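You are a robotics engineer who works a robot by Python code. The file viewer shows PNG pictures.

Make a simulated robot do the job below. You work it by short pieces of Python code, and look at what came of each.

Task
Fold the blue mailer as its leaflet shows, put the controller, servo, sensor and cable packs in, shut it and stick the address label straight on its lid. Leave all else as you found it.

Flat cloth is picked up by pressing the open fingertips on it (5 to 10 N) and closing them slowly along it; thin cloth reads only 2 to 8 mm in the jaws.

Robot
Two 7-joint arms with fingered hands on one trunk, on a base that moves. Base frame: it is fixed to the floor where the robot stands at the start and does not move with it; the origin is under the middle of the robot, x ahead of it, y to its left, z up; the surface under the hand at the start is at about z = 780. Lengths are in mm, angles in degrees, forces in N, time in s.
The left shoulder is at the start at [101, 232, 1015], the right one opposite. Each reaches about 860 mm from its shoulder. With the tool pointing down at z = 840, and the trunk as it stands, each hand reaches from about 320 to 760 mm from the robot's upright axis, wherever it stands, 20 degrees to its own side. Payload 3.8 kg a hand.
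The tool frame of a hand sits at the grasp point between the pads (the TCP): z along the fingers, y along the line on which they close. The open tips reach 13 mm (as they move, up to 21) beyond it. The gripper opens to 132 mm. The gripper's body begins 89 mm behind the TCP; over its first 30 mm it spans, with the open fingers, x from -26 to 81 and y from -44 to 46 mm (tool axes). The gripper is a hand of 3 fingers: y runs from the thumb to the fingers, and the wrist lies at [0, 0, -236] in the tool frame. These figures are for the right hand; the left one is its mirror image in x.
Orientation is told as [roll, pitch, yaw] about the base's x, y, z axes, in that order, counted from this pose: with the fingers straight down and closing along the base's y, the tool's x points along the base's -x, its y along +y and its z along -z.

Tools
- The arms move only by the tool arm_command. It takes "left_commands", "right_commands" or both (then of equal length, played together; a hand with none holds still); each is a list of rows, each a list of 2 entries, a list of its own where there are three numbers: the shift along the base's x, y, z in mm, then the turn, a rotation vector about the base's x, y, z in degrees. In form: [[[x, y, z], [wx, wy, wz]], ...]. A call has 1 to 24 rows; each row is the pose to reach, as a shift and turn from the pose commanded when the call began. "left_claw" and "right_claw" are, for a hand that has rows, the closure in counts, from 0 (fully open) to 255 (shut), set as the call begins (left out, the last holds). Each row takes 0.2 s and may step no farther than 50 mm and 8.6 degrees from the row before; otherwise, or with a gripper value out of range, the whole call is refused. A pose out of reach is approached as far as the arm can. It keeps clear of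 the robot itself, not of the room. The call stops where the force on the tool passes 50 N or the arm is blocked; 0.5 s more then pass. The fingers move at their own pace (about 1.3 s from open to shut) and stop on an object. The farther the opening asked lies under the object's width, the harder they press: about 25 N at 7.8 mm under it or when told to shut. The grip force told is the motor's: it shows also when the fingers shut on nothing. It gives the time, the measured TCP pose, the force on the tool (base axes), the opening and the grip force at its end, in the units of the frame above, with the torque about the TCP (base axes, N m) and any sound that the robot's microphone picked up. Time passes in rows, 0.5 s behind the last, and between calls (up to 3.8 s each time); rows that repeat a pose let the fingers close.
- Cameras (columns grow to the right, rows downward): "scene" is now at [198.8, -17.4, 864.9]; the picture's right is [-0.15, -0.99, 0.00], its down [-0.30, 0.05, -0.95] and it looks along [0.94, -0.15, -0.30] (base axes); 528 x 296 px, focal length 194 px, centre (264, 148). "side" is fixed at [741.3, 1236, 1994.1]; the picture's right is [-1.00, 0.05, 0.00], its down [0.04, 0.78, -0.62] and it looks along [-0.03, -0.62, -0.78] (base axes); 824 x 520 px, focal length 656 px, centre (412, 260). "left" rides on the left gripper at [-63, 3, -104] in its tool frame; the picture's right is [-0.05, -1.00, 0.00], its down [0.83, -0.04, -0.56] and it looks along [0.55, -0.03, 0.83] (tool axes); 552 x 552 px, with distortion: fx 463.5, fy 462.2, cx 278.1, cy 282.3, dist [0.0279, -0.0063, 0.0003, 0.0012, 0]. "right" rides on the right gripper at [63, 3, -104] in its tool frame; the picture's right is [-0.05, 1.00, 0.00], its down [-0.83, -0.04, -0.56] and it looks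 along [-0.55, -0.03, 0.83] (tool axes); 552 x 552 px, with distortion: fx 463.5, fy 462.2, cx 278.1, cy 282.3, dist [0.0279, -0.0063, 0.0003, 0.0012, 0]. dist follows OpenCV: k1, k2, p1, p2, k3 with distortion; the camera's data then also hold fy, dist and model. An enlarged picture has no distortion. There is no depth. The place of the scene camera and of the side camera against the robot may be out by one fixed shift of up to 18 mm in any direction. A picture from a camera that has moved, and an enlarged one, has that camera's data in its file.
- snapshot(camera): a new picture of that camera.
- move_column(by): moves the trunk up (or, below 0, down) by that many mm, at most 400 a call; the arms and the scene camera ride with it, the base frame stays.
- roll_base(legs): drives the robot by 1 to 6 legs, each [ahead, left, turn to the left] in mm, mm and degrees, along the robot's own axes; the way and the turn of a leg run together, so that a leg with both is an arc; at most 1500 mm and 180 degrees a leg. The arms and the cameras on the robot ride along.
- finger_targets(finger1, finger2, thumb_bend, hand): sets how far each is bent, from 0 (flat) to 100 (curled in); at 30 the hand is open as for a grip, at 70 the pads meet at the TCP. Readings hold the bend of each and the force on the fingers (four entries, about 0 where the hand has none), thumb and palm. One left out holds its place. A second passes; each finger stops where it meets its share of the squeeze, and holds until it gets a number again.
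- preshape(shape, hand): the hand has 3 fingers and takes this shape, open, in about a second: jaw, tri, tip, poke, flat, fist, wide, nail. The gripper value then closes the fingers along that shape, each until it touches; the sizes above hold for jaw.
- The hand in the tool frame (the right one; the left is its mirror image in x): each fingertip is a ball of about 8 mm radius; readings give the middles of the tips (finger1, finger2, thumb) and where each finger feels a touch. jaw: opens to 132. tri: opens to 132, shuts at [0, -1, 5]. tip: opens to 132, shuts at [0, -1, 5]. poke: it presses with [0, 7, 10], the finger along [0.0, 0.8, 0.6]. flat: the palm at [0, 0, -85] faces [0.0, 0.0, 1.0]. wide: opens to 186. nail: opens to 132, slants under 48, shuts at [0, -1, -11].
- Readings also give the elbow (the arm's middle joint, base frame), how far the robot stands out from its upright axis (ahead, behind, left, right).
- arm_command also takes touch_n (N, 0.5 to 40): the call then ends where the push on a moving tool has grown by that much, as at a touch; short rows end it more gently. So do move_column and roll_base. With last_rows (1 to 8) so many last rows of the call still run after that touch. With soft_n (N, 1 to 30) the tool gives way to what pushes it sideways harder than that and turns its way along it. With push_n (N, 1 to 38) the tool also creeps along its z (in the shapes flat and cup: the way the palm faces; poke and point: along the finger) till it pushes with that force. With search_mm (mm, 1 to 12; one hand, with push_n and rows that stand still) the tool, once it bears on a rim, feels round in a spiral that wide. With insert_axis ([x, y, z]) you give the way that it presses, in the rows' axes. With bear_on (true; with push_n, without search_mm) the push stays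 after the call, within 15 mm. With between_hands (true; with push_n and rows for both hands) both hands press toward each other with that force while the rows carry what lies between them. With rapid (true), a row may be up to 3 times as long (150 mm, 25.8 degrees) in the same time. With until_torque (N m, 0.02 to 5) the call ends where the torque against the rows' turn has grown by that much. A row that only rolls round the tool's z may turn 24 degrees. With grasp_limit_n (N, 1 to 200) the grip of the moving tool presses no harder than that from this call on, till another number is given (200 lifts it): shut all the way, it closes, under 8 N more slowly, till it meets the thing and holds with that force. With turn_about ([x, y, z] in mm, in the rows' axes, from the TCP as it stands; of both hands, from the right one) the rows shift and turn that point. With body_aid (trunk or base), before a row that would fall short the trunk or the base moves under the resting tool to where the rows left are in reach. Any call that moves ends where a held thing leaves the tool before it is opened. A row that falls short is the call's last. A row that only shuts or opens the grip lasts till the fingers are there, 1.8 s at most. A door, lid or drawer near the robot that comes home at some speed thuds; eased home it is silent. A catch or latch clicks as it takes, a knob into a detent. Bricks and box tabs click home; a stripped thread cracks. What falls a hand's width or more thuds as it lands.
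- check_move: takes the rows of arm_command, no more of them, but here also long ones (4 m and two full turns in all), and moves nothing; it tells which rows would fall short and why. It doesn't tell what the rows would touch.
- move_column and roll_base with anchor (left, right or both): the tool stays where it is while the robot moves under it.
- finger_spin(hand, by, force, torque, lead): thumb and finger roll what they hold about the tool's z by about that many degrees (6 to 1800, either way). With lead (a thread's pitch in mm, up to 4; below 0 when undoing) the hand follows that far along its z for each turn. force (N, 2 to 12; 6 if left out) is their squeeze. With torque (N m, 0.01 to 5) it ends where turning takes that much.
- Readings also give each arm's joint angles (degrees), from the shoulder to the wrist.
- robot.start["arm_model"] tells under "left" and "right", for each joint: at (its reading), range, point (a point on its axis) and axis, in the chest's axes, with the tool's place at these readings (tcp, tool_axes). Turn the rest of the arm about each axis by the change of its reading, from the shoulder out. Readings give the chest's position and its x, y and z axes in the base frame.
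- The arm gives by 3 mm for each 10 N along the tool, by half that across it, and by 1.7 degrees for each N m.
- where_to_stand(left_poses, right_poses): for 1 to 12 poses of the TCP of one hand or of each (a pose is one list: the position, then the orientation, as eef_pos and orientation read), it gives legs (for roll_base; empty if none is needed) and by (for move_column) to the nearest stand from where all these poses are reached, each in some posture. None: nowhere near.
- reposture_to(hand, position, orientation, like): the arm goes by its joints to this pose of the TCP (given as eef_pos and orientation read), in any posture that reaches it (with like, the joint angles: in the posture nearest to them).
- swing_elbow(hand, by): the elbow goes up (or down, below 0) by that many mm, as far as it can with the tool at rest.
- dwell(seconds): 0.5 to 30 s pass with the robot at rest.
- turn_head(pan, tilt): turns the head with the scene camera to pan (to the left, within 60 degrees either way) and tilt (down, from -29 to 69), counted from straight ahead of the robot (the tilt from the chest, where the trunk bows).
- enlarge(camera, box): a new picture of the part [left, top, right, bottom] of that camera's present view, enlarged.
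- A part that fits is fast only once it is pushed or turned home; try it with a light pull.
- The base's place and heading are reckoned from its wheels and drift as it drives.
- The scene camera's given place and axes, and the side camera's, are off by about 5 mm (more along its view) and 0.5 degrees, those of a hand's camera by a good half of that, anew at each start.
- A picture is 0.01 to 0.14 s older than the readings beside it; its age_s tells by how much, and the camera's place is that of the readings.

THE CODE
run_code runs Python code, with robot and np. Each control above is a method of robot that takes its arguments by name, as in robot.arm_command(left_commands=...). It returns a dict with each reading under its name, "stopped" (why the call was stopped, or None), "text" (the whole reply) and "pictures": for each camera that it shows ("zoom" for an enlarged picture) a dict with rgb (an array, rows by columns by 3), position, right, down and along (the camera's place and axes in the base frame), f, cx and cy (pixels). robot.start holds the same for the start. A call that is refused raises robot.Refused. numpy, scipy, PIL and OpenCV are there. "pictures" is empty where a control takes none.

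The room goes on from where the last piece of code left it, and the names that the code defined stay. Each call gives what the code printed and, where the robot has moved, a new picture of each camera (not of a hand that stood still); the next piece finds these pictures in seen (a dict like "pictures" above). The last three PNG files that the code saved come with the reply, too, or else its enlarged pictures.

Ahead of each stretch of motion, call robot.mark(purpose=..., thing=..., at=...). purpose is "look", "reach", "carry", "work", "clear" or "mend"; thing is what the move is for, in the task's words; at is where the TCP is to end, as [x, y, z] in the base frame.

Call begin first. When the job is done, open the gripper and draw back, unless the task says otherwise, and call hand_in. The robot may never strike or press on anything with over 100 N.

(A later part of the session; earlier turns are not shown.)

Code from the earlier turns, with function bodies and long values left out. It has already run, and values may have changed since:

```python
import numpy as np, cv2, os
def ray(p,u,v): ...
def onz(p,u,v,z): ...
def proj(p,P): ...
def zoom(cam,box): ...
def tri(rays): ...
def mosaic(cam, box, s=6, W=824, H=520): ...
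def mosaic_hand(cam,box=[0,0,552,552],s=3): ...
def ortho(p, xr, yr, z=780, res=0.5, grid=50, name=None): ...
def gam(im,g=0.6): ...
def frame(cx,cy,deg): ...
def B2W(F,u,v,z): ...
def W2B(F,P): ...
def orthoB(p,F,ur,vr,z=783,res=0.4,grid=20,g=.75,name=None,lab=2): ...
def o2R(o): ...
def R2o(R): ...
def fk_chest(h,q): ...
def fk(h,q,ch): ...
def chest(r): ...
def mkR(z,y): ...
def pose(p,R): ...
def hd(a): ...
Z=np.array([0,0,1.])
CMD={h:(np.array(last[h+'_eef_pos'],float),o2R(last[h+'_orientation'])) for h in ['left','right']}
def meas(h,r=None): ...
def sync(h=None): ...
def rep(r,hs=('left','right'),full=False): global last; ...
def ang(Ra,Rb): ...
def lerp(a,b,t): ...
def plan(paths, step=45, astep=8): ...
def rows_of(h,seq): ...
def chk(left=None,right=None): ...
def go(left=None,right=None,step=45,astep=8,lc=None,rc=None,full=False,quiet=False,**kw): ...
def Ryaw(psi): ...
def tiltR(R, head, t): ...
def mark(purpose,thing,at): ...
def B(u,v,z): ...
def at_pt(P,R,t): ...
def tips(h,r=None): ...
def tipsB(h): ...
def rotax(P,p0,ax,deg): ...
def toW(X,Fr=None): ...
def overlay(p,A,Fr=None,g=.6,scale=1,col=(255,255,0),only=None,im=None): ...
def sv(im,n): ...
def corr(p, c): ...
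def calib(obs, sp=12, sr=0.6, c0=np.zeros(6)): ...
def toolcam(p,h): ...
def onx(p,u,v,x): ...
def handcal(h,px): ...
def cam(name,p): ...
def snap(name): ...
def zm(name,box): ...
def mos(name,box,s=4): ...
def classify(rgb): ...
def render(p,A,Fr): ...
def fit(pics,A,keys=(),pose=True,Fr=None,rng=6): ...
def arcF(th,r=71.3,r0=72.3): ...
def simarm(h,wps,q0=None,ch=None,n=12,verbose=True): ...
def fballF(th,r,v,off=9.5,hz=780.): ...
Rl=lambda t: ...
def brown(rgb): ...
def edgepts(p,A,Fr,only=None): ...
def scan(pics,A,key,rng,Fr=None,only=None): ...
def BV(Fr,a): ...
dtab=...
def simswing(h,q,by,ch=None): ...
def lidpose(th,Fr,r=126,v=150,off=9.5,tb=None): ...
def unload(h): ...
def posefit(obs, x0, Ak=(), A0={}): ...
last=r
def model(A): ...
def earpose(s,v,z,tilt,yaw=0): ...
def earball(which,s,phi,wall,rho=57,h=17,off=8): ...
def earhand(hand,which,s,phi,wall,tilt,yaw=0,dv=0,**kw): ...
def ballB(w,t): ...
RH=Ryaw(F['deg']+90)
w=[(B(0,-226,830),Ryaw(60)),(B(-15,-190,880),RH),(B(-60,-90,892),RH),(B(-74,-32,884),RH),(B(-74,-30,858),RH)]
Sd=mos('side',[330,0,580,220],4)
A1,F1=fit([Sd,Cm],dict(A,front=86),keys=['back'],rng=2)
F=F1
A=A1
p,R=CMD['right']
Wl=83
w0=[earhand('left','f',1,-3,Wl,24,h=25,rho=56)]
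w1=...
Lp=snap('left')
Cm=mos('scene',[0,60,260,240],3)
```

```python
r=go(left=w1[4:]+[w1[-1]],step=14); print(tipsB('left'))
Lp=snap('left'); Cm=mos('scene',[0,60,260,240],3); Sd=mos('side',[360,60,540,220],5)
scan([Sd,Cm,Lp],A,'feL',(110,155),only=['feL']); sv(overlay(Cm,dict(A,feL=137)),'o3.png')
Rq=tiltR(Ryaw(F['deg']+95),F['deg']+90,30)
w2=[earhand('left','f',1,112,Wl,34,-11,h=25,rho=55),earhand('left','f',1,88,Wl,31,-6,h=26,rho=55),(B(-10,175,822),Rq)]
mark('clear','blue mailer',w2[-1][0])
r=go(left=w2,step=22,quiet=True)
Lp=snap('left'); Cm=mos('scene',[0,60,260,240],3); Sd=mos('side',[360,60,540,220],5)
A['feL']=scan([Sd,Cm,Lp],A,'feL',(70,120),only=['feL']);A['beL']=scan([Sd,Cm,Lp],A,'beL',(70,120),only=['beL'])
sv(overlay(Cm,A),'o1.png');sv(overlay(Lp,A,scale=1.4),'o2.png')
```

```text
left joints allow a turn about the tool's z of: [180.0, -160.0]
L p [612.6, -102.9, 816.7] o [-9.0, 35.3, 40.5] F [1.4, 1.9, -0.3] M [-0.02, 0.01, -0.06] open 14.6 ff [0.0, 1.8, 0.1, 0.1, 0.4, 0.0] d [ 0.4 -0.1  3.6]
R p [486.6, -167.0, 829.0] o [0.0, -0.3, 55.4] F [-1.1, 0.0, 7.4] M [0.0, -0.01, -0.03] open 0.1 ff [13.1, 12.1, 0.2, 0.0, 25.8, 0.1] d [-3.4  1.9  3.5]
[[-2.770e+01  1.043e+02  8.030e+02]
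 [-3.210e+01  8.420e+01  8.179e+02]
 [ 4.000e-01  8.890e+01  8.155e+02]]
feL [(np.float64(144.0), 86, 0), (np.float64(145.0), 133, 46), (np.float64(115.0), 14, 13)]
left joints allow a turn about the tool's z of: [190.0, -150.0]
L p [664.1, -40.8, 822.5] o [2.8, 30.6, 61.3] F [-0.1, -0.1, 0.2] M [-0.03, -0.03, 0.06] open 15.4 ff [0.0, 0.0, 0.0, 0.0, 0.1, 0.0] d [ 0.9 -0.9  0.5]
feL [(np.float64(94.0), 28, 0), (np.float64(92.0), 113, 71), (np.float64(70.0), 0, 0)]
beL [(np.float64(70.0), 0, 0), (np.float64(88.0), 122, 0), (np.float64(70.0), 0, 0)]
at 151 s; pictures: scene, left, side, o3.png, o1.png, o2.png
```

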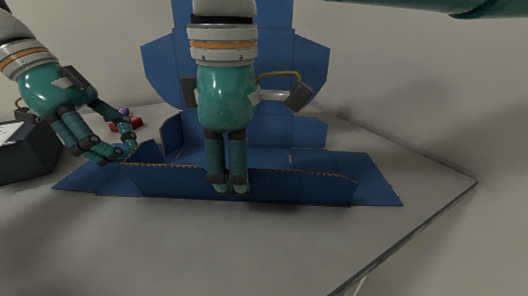

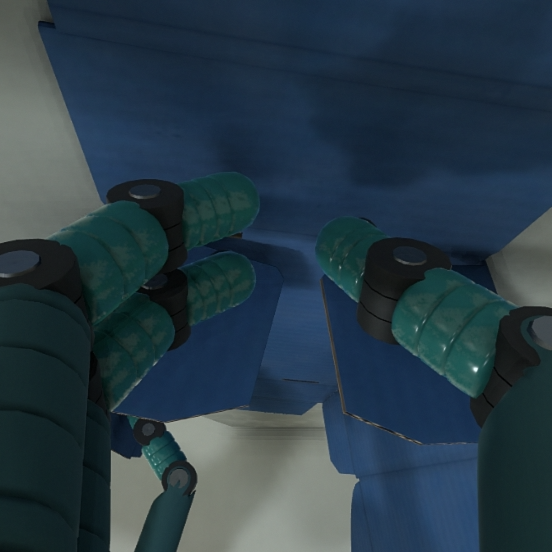

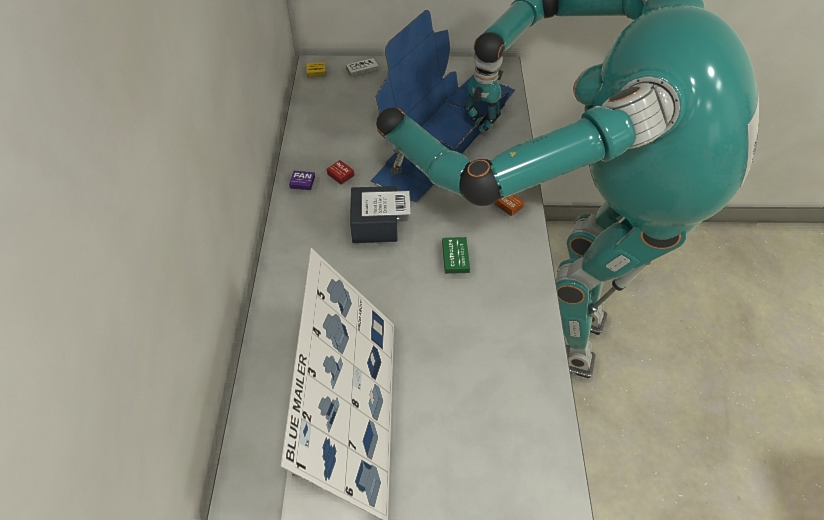

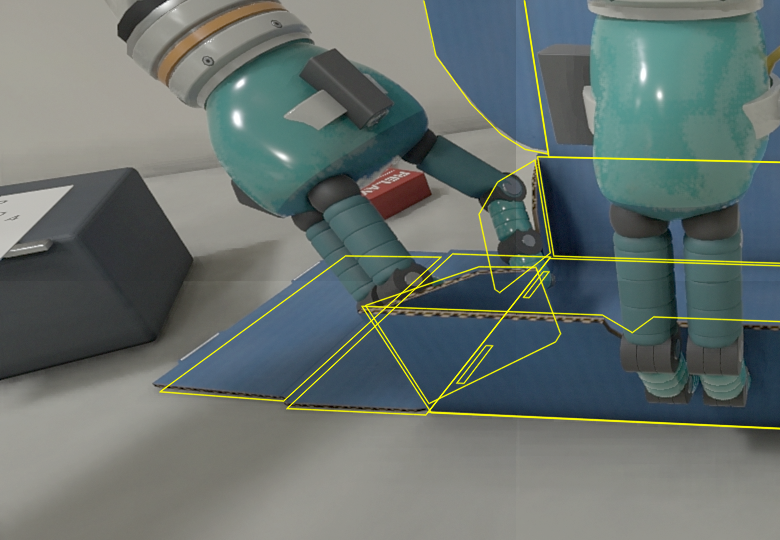

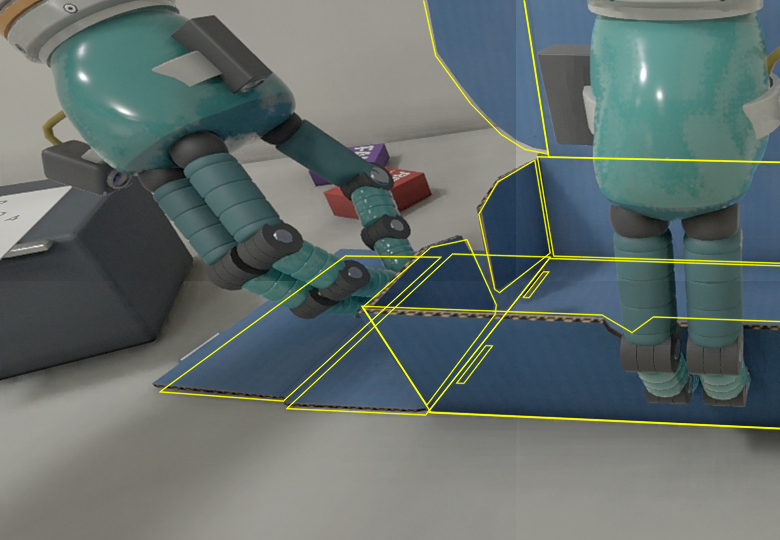

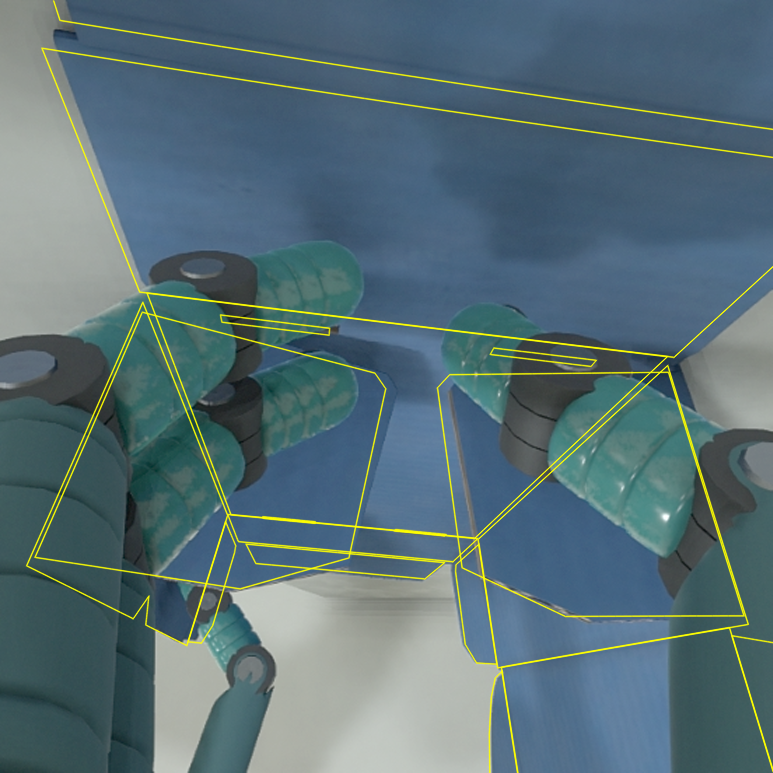

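```python
F5=frame(535,-170,-18)
def Rside(Fr,s,tau):
    # jaw closes across the side wall, thumb outboard, camera toward the robot
    return tiltR(Ryaw(Fr['deg']+(180 if s>0 else 0)),Fr['deg']+90*s,tau)
TJ=np.array([0,-38,4.]); FJ=np.array([0,38,5.3])   # ball middles at opening 60
pl=CMD['left']; pw=at_pt(B2W(F5,-35,305,835),Rside(F5,1,48),TJ)
mid=lerp(pl,pw,.2); mid=(pl[0]+np.array([-12,25,60]),mid[1]); m2=lerp(pl,pw,.7); m2=(m2[0]+45*Z,m2[1])
pr=CMD['right']; RH5=Ryaw(F5['deg']+92)
e=(B2W(F5,-62,-30,872),tiltR(RH5,F5['deg'],8))
wl=[mid,m2,pw]; wr=[(pr[0]+8*Z+4*F['u'],pr[1]),lerp((pr[0]+38*Z,pr[1]),e,.6),e]
simarm('left',wl); chk(left=wl,right=wr)
mark('carry','blue mailer',e[0])
r=go(left=wl,right=wr,step=25,astep=7,lc=139,full=True)
Sd=mos('side',[360,0,580,220],4); Cm=mos('scene',[0,0,420,296],2); Lp=snap('left')
sv(gam(Sd['rgb']),'o1.png'); sv(gam(Cm['rgb']),'o2.png')
```

```text
left err 0.0 0.0 q [ 70.  64. -54.  85. -67.  74.  43.] elbow [ 550.  335. 1096.] wrist [ 728.   95. 1076.]
left err 0.0 0.0 q [ 56.  84. -51. 101. -49.  61.  78.] elbow [ 494.  433. 1134.] wrist [ 685.  213. 1066.]
left err 0.0 0.0 q [ 44.  93. -53. 107. -38.  48.  91.] elbow [ 458.  469. 1158.] wrist [ 643.  277. 1024.]
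chk: every row is in reach
left joints allow a turn about the tool's z of: [280.0, -90.0] | right joints allow a turn about the tool's z of: [280.0, -60.0]
L p [587.3, 108.7, 867.6] o [47.9, 0.4, 162.2] F [-0.2, -0.3, 0.2] M [0.0, -0.01, -0.01] open 59.5 ff [0.0, 0.0, 0.1, 0.0, 0.0, 0.0] d [-1.7 -0.8  1.7]
   tips [[-11.7, 38.9, 5.1], [12.0, 38.3, 4.6], [-0.2, -39.1, 4.4]] bend [52.0, 52.0, 52.0] q [42.9, 93.7, -51.8, 107.6, -38.0, 47.0, 90.8] elbow [454.3, 467.4, 1157.9]
R p [462.7, -178.9, 873.5] o [8.0, -0.3, 73.7] F [-0.6, -0.3, -0.9] M [0.02, 0.01, -0.04] open 0.3 ff [11.7, 11.2, 0.0, 0.0, 22.9, 0.0] d [-4.1  0.5  1.5]
   tips [[11.7, 7.0, 4.4], [-12.1, 6.8, 4.8], [1.0, -6.9, 3.0]] bend [70.0, 71.0, 71.0] q [83.9, 35.7, -61.9, 101.3, 83.8, -99.4, -107.4] elbow [300.3, -414.1, 1076.5]
at 155 s; pictures: scene, right, left, side, o1.png, o2.png
```

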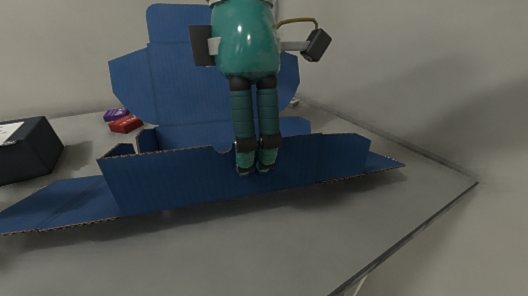

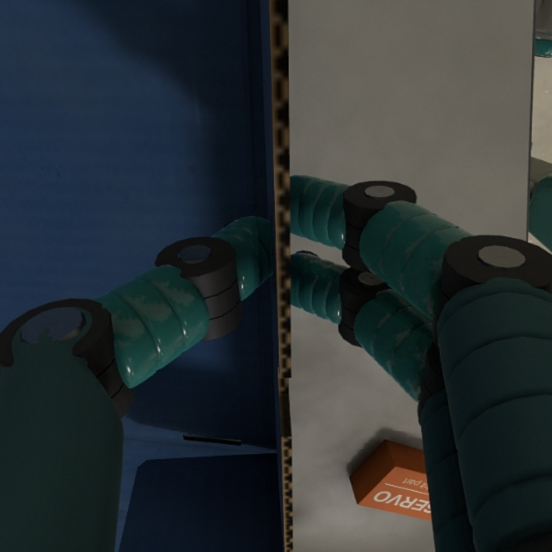

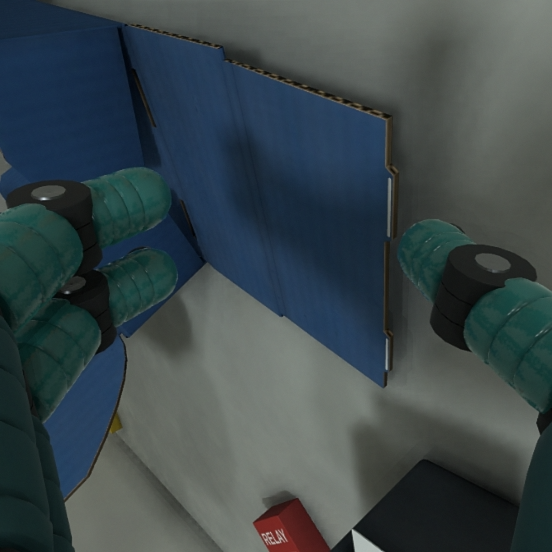

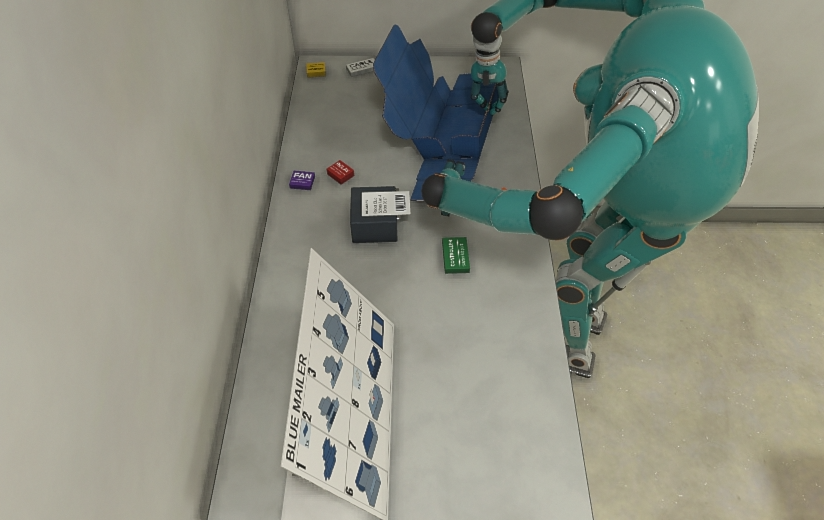

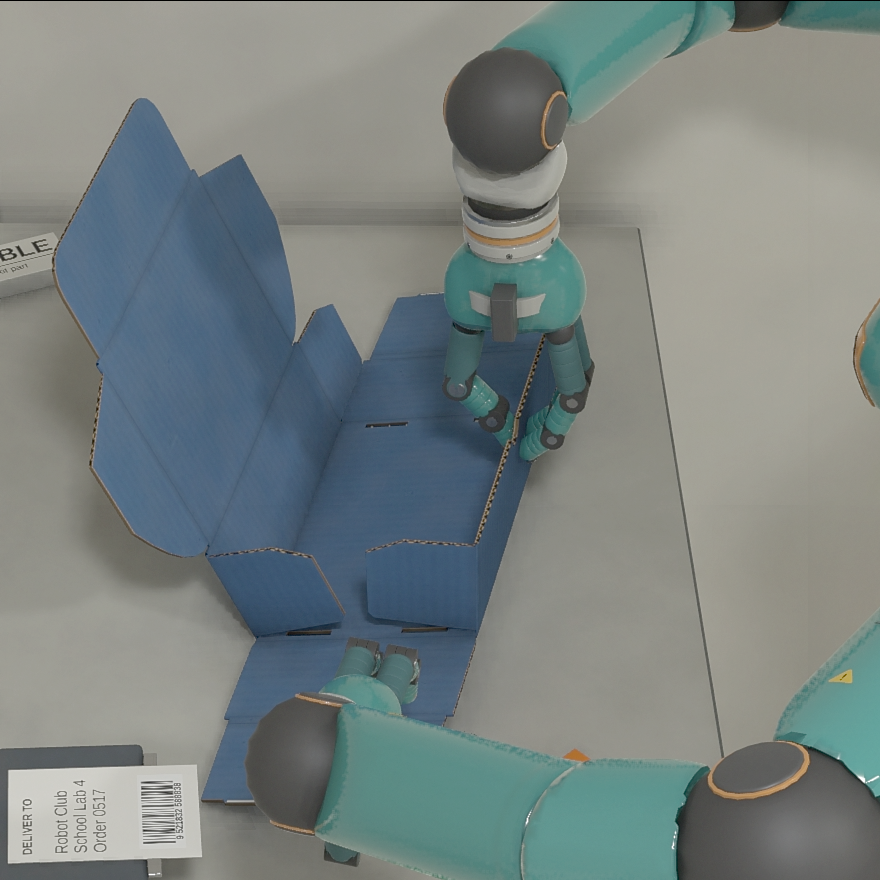

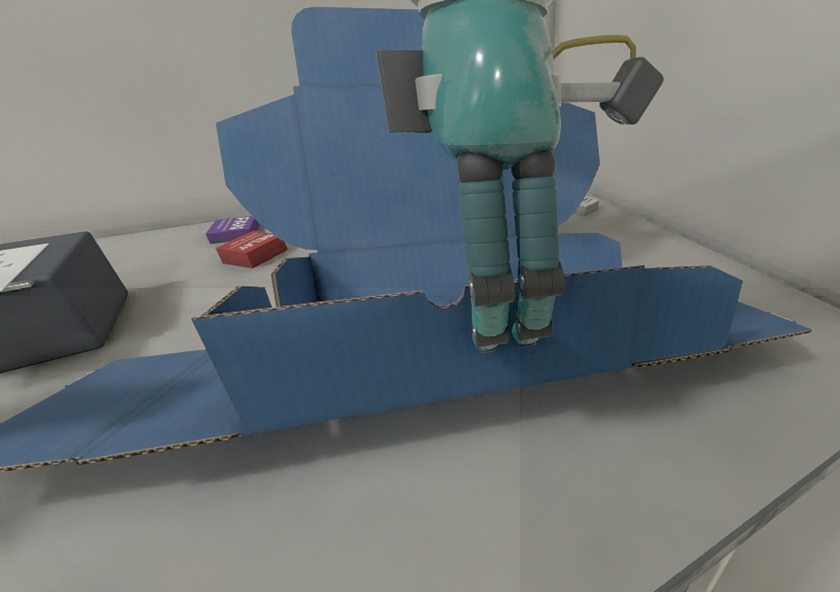

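```python
import inspect
ps=mos('scene',[0,0,528,296],3); pd=zm('side',[380,60,660,260]); pl=snap('left'); pr=snap('right')
sv(gam(ps['rgb']),'a.png'); sv(gam(pd['rgb']),'b.png'); sv(np.hstack([gam(pl['rgb']),gam(pr['rgb'])]),'c.png')
print(ps['rgb'].shape,pd['rgb'].shape)
```

```text
(888, 1584, 3) (520, 824, 3)
at 155 s; pictures: a.png, b.png, c.png
```

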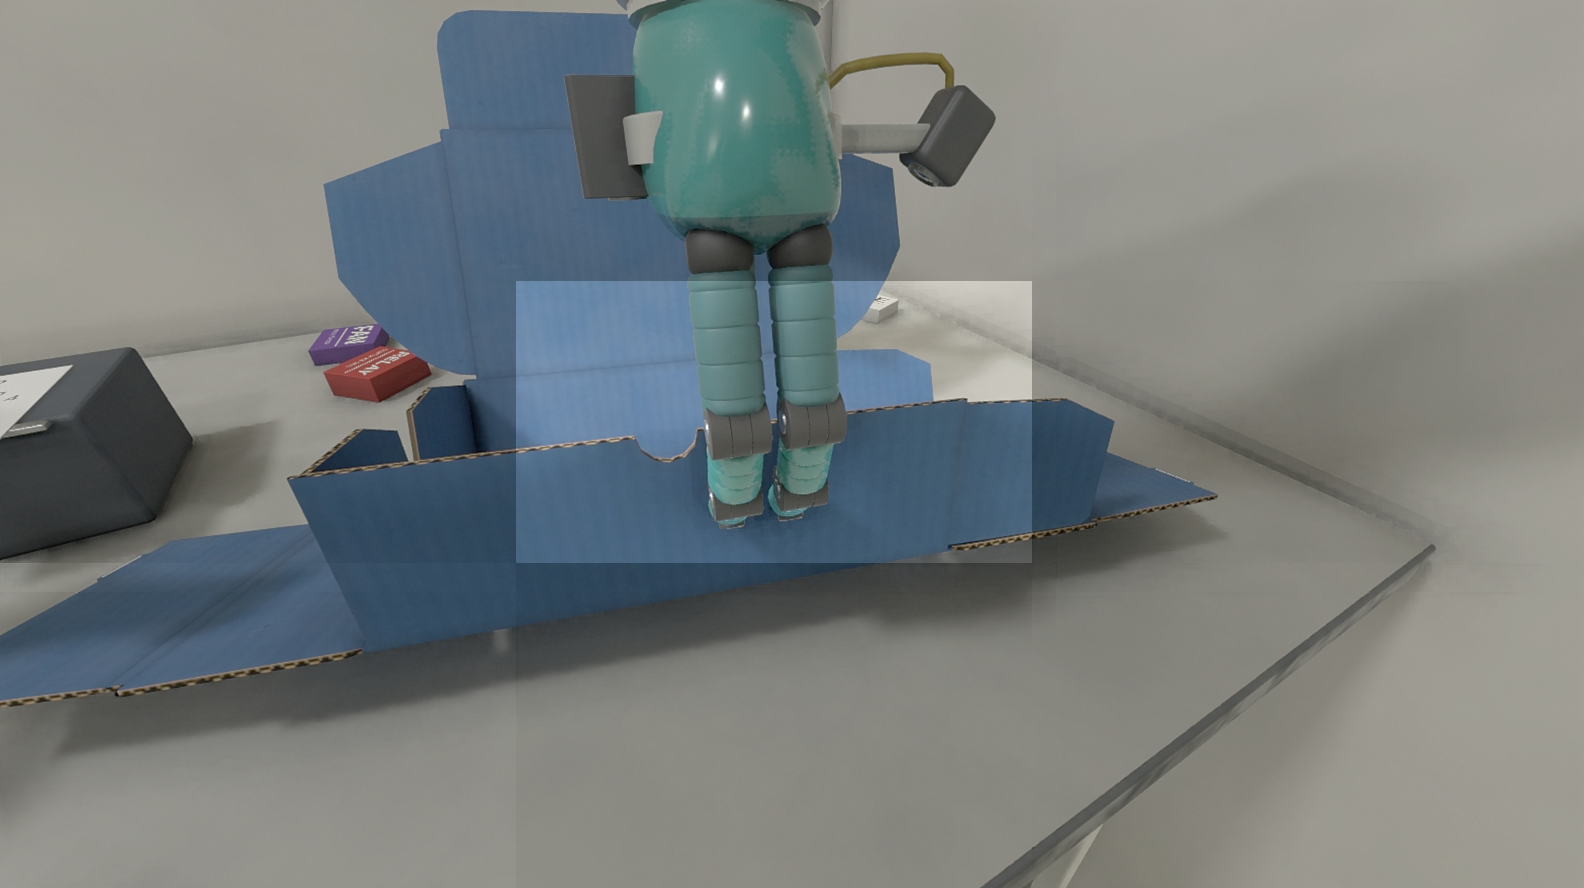

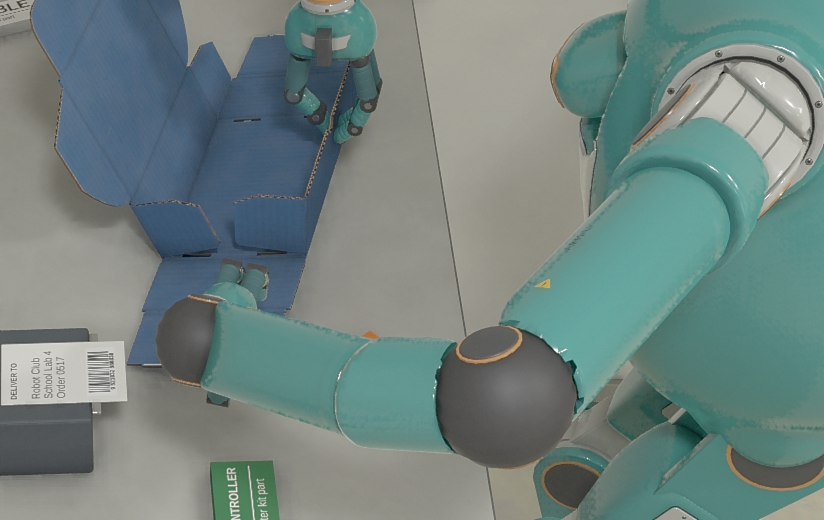

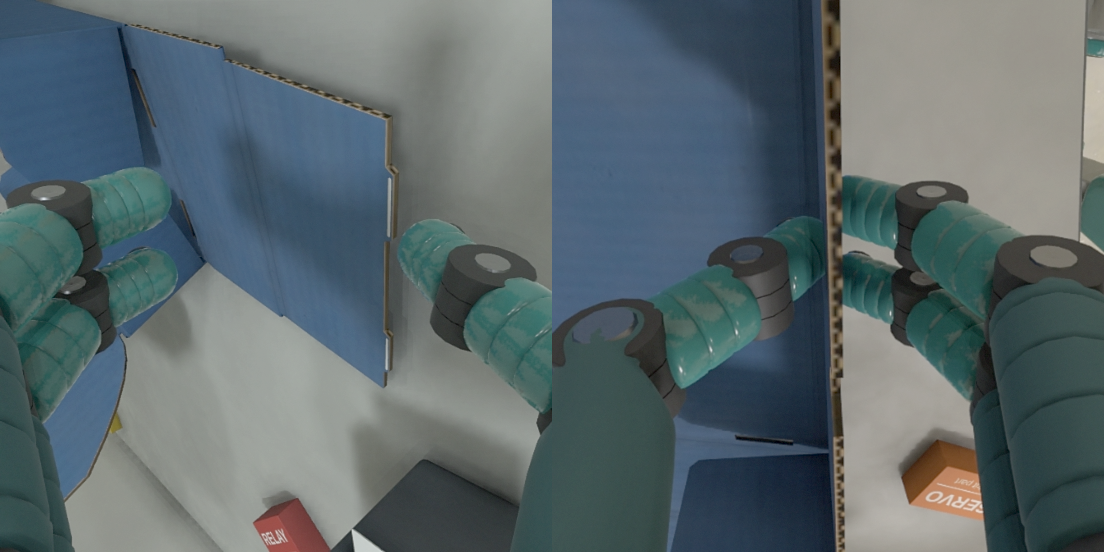

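```python
obs=[(pl,'iL',1,(388,118)),(pl,'iL',2,(386,386)),(pl,'sL',1,(222,47)),(pl,'sL',0,(123,26)),(pl,'sL',2,(283,316)),(pl,'sL',3,(205,262)),
(ps,'sL',0,(360,652)),(ps,'sL',1,(118,692)),(ps,'sR',0,(950,547)),(ps,'sR',1,(1095,522)),(ps,'iR',1,(1216,495)),(ps,'front',1,(291,479)),(ps,'front',5,(966,401)),
(pd,'iL',2,(127,364)),(pd,'sL',2,(143,310)),(pd,'sL',3,(161,258)),(pd,'sL',0,(305,259)),(pd,'sL',1,(297,311))]
x,W_=posefit(obs,[535,-170,-18,15,0,20,90,0,0],Ak=('front','sL','sR'),A0={'back':81})
for pan,i in (('iL',1),('iL',2),('sL',0),('sL',3),('sR',0),('sR',3),('iR',1),('iR',2)): print(pan,i,W_(x,pan,i).round(1),W2B(F5,W_(x,pan,i)).round(1))
print([W2B(F5,t).round(1) for t in tips('left')],[W2B(F5,t).round(1) for t in tips('right')])
rep(last,full=True)
```

```text
[ 5.376e+02 -1.710e+02 -1.800e+01  1.490e+01  1.000e-01  2.270e+01
  7.960e+01 -5.000e-01  1.100e+00] [-1.7 -2.3 -2.9 -2.9 -1.6  0.2  0.7 -0.3 -3.  -0.   1.6  2.5 -0.1  0.3
  1.6  1.7 -0.1  2.4 -0.5  1.5 -0.  -0.7 -3.1 -1.3 -1.3 -1.4  0.8  1.2
 -1.7  0.2 -0.8  2.3  2.3 -0.6 -5.2 -0.9]
iL 1 [557.  109.7 820.7] [-65.5 272.8 820.7]
iL 2 [686.6  67.7 784.4] [ 70.7 272.9 784.4]
sL 0 [503.3 -33.8 823.8] [-72.3 119.8 823.8]
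sL 3 [646.7 -80.2 783.7] [ 78.5 119.9 783.7]
sR 0 [ 429.3 -262.1  823.6] [ -72.1 -120.2  823.6]
sR 3 [ 572.7 -308.5  783.4] [  78.7 -120.1  783.4]
iR 1 [ 389.8 -410.1  824.2] [ -63.9 -273.2  824.2]
iR 2 [ 519.4 -452.   787.9] [  72.3 -273.1  787.9]
[array([-48.2, 251.3, 893. ]), array([-24.5, 252.2, 893. ]), array([-36.4, 304.2, 835.6])] [array([-73.2, -42.7, 870.1]), array([-73.8, -18.9, 869.8]), array([-59.6, -31.6, 869.6])]
left joints allow a turn about the tool's z of: [280.0, -90.0] | right joints allow a turn about the tool's z of: [280.0, -60.0]
L p [587.3, 108.7, 867.6] o [47.9, 0.4, 162.2] F [-0.2, -0.3, 0.2] M [0.0, -0.01, -0.01] open 59.5 ff [0.0, 0.0, 0.1, 0.0, 0.0, 0.0] d [-1.7 -0.8  1.7]
   tips [[-11.7, 38.9, 5.1], [12.0, 38.3, 4.6], [-0.2, -39.1, 4.4]] bend [52.0, 52.0, 52.0] q [42.9, 93.7, -51.8, 107.6, -38.0, 47.0, 90.8] elbow [454.3, 467.4, 1157.9]
R p [462.7, -178.9, 873.5] o [8.0, -0.3, 73.7] F [-0.6, -0.3, -0.9] M [0.02, 0.01, -0.04] open 0.3 ff [11.7, 11.2, 0.0, 0.0, 22.9, 0.0] d [-4.1  0.5  1.5]
   tips [[11.7, 7.0, 4.4], [-12.1, 6.8, 4.8], [1.0, -6.9, 3.0]] bend [70.0, 71.0, 71.0] q [83.9, 35.7, -61.9, 101.3, 83.8, -99.4, -107.4] elbow [300.3, -414.1, 1076.5]
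at 155 s; pictures: none, as the robot has not moved
```

```python
def toolpt(p,h,px,x):
    P,R=meas(h); o,d=ray(p,*px); o=R.T@(o-P); d=R.T@d; return (o+d*(x-o[0])/d[0]).round(1)
print('L finger ball',toolpt(pl,'left',(143,197),-12),'knuckle',toolpt(pl,'left',(47,193),-22),'thumb ball',toolpt(pl,'left',(425,245),0),'kn',toolpt(pl,'left',(491,262),-10))
print('R thumb kn',toolpt(pr,'right',(748-552,254),10),'prox',toolpt(pr,'right',(603-552,323),11),'finger kn',toolpt(pr,'right',(931-552,191),22),'prox',toolpt(pr,'right',(1053-552,257),23))
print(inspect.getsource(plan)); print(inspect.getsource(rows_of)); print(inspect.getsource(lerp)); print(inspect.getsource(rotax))
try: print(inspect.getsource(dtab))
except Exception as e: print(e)
print([k for k in last.keys()])
```

```text
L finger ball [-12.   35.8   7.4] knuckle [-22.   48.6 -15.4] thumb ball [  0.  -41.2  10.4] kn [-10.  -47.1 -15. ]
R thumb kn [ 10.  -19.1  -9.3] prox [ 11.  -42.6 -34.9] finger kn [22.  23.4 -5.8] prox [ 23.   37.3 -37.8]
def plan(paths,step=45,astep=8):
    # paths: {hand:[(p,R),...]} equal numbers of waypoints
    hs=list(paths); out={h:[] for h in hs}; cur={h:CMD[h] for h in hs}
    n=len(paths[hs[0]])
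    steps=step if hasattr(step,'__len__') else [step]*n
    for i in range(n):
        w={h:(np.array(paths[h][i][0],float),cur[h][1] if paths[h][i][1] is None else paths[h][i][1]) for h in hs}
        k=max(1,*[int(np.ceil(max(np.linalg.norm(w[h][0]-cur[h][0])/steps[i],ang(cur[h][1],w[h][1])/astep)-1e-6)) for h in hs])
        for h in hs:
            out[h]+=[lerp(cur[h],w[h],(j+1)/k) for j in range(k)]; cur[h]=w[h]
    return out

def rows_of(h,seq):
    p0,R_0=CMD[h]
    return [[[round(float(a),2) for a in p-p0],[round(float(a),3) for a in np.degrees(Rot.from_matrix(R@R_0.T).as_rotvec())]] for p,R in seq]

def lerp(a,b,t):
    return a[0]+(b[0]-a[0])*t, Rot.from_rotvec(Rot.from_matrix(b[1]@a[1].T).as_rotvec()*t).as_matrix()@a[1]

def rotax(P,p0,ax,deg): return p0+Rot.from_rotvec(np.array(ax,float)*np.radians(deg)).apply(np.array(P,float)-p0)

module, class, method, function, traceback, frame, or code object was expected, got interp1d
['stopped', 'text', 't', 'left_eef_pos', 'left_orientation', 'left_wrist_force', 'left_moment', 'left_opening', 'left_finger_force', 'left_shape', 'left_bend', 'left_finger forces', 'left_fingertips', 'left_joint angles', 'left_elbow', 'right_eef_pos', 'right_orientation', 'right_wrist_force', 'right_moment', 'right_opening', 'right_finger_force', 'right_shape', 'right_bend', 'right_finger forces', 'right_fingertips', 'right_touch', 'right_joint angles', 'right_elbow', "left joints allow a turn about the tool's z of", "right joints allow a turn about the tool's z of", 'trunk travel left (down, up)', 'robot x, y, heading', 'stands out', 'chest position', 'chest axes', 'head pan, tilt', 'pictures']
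at 155 s; pictures: none, as the robot has not moved
```

```python
F=frame(535.3,-170.2,-18)
T40=np.array([0,-28.,4]); F40=np.array([0,28.,5.2]); C40=178
RL=Rside(F,1,48)
w1=at_pt(B(-35,288,795),RL,T40); w2=at_pt(B(-35,257,792),RL,T40)
mark('reach','mailer left side panel',w2[0])
go(left=[w1,w2],lc=C40,step=[20,16],quiet=True)
print(tipsB('left'))
pR=CMD['right'][0]-10*F['u']+[0,0,-43]; RR=Ryaw(73.3)
mark('carry','mailer',pR)
go(right=[(pR+[0,0,8],RR),(pR,RR)],step=[14,5],quiet=True)
print(tipsB('right'))
```

```text
left joints allow a turn about the tool's z of: [280.0, -130.0]
L p [578.3, 69.4, 817.0] o [47.9, 0.4, 162.2] F [0.3, -0.3, -0.3] M [-0.04, 0.02, -0.02] open 38.3 ff [0.0, 0.0, 0.0, 0.0, 0.1, 0.0] d [ 1.7 -0.6  1.5]
[[-46.1 216.7 833.8]
 [-20.8 218.1 833.9]
 [-32.5 257.5 793.1]]
right joints allow a turn about the tool's z of: [280.0, -70.0]
R p [454.2, -174.8, 830.3] o [0.1, 0.1, 73.2] F [0.0, 2.1, 4.7] M [0.01, -0.02, -0.01] open 0.3 ff [12.5, 11.5, 0.0, 0.0, 24.1, 0.1] d [-3.1  1.5  1.3]
[[-82.5 -41.3 825.9]
 [-82.8 -17.5 825.5]
 [-68.8 -30.3 827.3]]
at 158 s; pictures: scene, right, left, side
```

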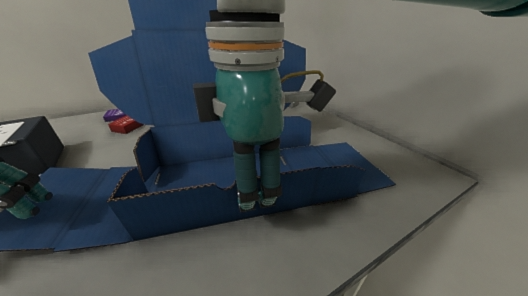

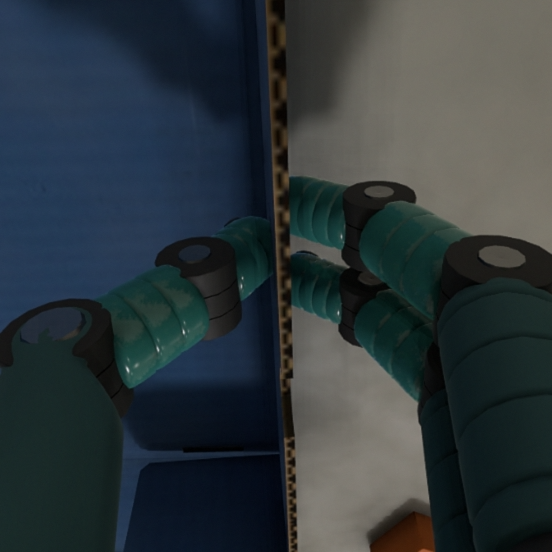

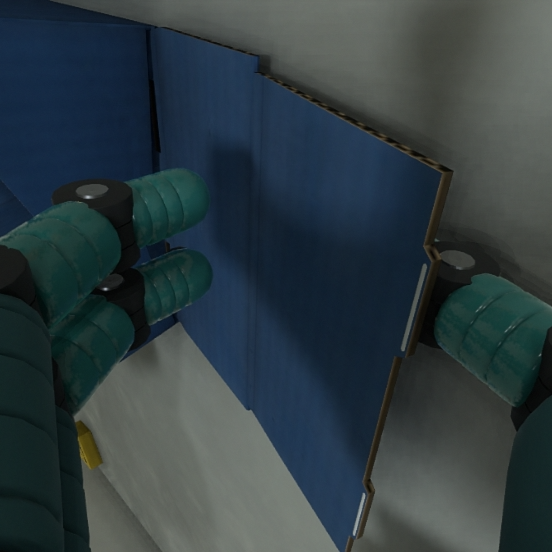

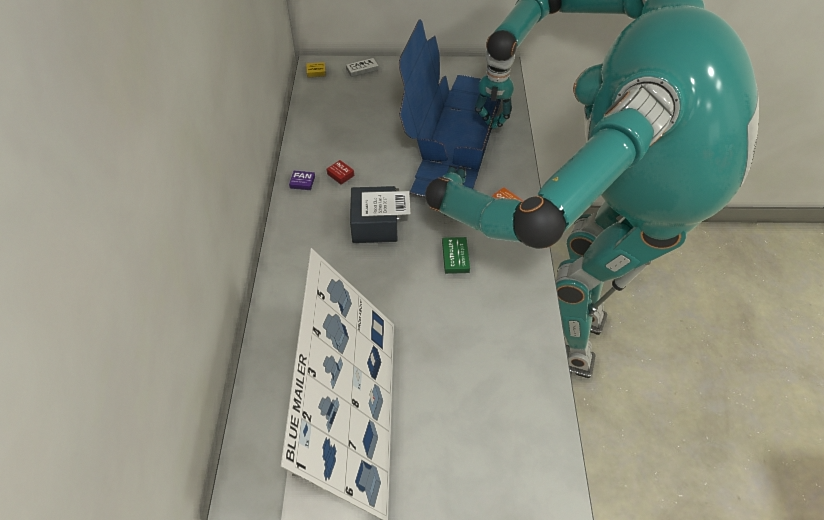

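```python
ps=mos('scene',[0,0,420,296],3); pd=zm('side',[380,10,560,210]); pl=snap('left'); pr=snap('right')
A.update(front=89,sL=9,sR=0)
A,F=fit([ps,pd],A,keys=('back','sL'),Fr=F,rng=3)
sv(overlay(ps,A,F),'a.png'); sv(overlay(pd,A,F,scale=1.5),'b.png'); sv(np.hstack([overlay(pl,A,F),overlay(pr,A,F)]),'c.png')
print(tipsB('left'),tipsB('right'))
```

```text
F [ 539.8 -168.7] -18.0 {'back': np.float64(77.1), 'sL': np.float64(9.0)}
[[-50.2 213.9 833.8]
 [-24.9 215.2 833.9]
 [-36.7 254.7 793.1]] [[-86.3 -44.1 825.9]
 [-86.6 -20.3 825.5]
 [-72.6 -33.1 827.3]]
at 158 s; pictures: a.png, b.png, c.png
```

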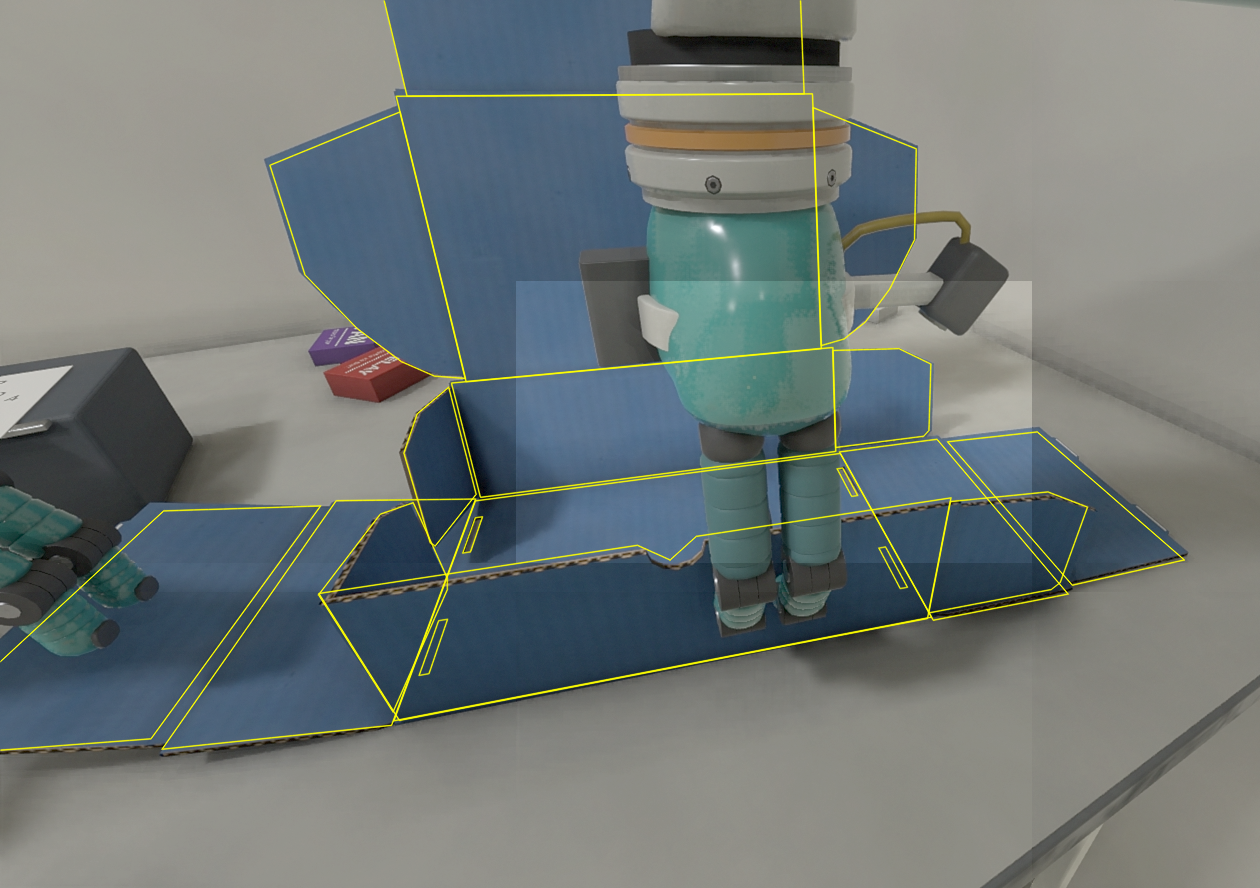

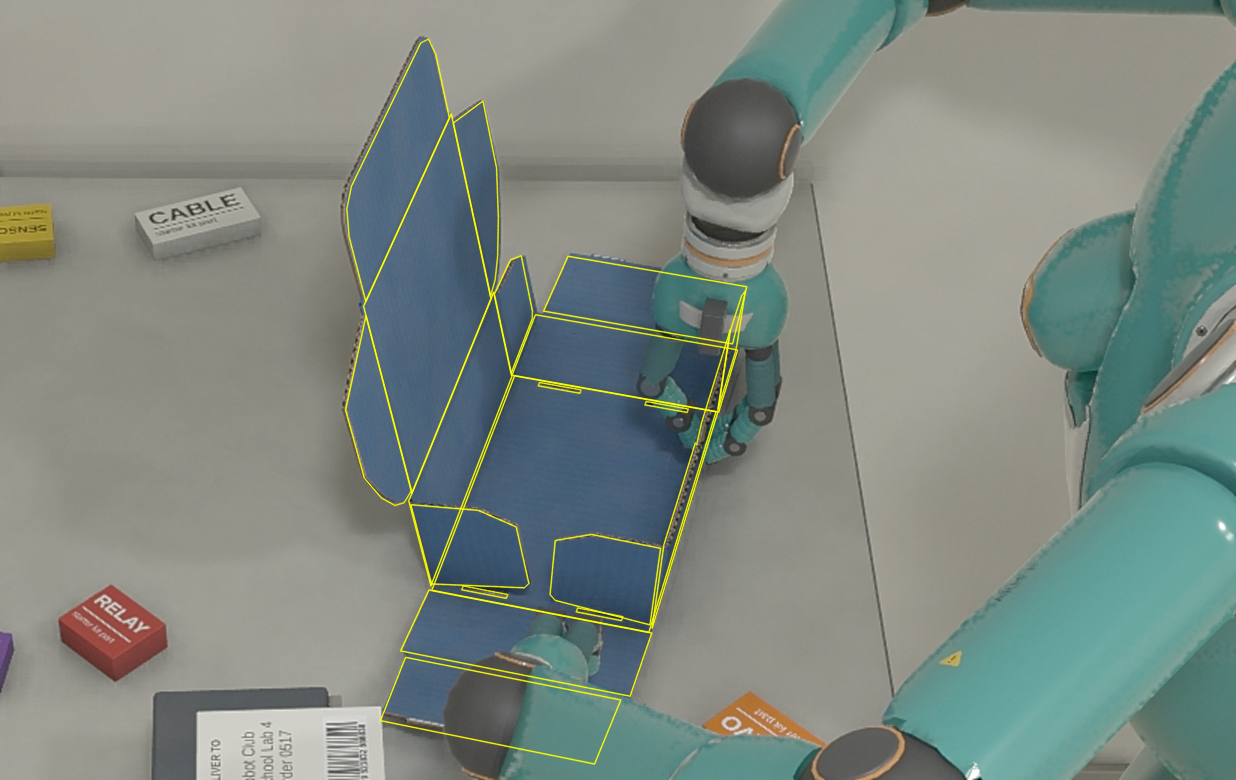

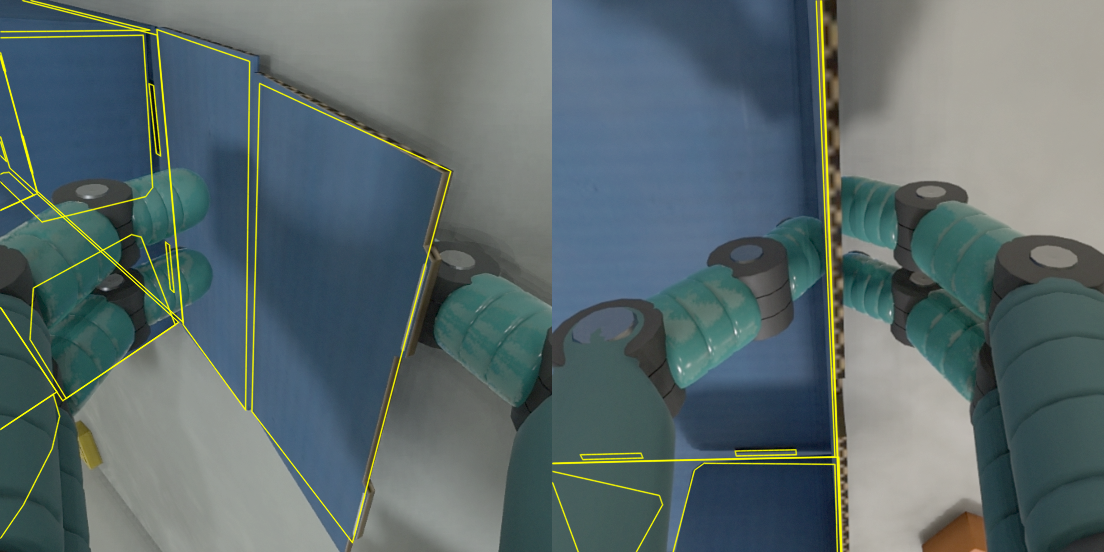

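```python
ZH=782.5
def arc(a,r,u,s=1): return B(u,s*(120+r*np.cos(np.radians(a))),ZH+r*np.sin(np.radians(a)))
angs=[12,24,38,52,66,80,90,98]; rs=[134,132,130,129,128,128,128,128]; us=np.linspace(-37,-22,8)
wl=[at_pt(arc(a,r,u),RL,T40) for a,r,u in zip(angs,rs,us)]
simarm('left',wl[3::4])
pR=CMD['right'][0]+[0,0,-2.7]
mark('work','mailer left side wall',wl[-1][0])
go(left=wl,right=[(pR,None)]*len(wl),step=18)
print(tipsB('left'))
```

```text
left err 0.0 0.0 q [ 58.  87. -57. 115. -52.  43. 116.] elbow [ 490.  437. 1150.] wrist [ 622.  182. 1066.]
left err 0.0 0.0 q [ 73.  75. -63. 117. -68.  40. 140.] elbow [ 535.  376. 1137.] wrist [ 600.   87. 1091.]
left joints allow a turn about the tool's z of: [320.0, -120.0] | right joints allow a turn about the tool's z of: [280.0, -70.0]
L p [545.7, -82.3, 932.9] o [47.9, 0.3, 162.2] F [1.0, 1.1, 0.0] M [0.07, -0.04, -0.01] open 40.3 ff [0.0, 0.1, 0.1, 0.0, 1.9, 0.0] d [ 0.1 -2.6  0.2]
R p [454.4, -174.9, 830.0] o [0.0, 0.2, 73.0] F [-0.9, -0.8, 9.5] M [0.0, -0.04, -0.03] open 0.3 ff [13.3, 11.4, 0.1, 0.0, 25.1, 0.1] d [-2.9  1.4  3.7]
[[-34.   59.5 949.7]
 [ -8.7  60.9 949.8]
 [-20.5 100.3 909. ]]
at 161 s; pictures: scene, left, side
```

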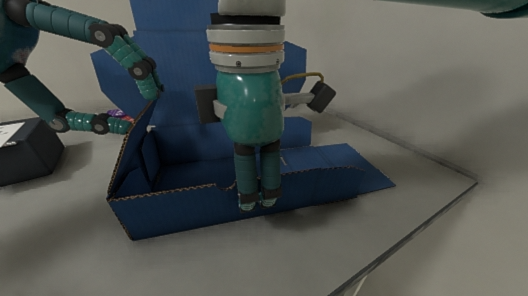

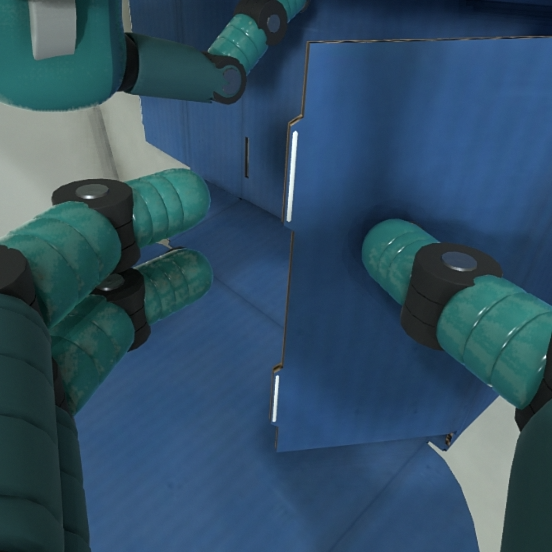

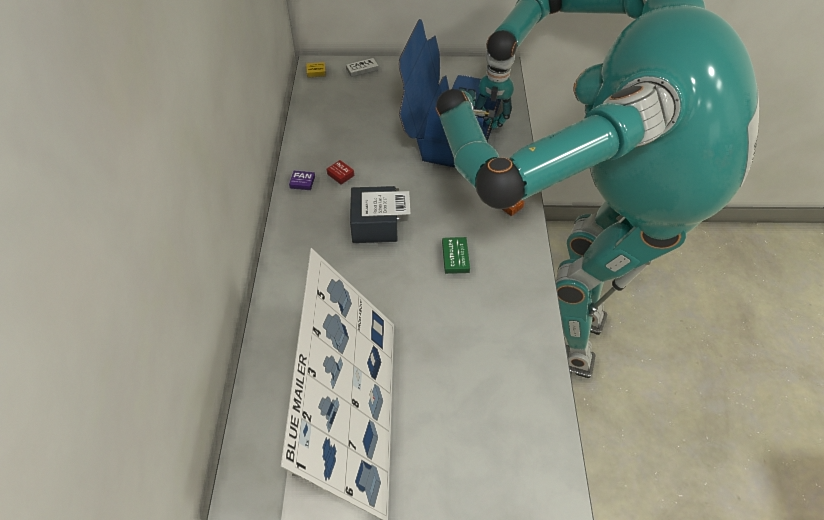

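```python
ps=mos('scene',[0,40,280,280],4); pl=snap('left')
A.update(sL=89,iL=38)
sv(overlay(ps,A,F),'a.png'); sv(gam(ps['rgb']),'b.png'); sv(overlay(pl,A,F,scale=1.5),'c.png')
```

```text
at 161 s; pictures: a.png, b.png, c.png
```

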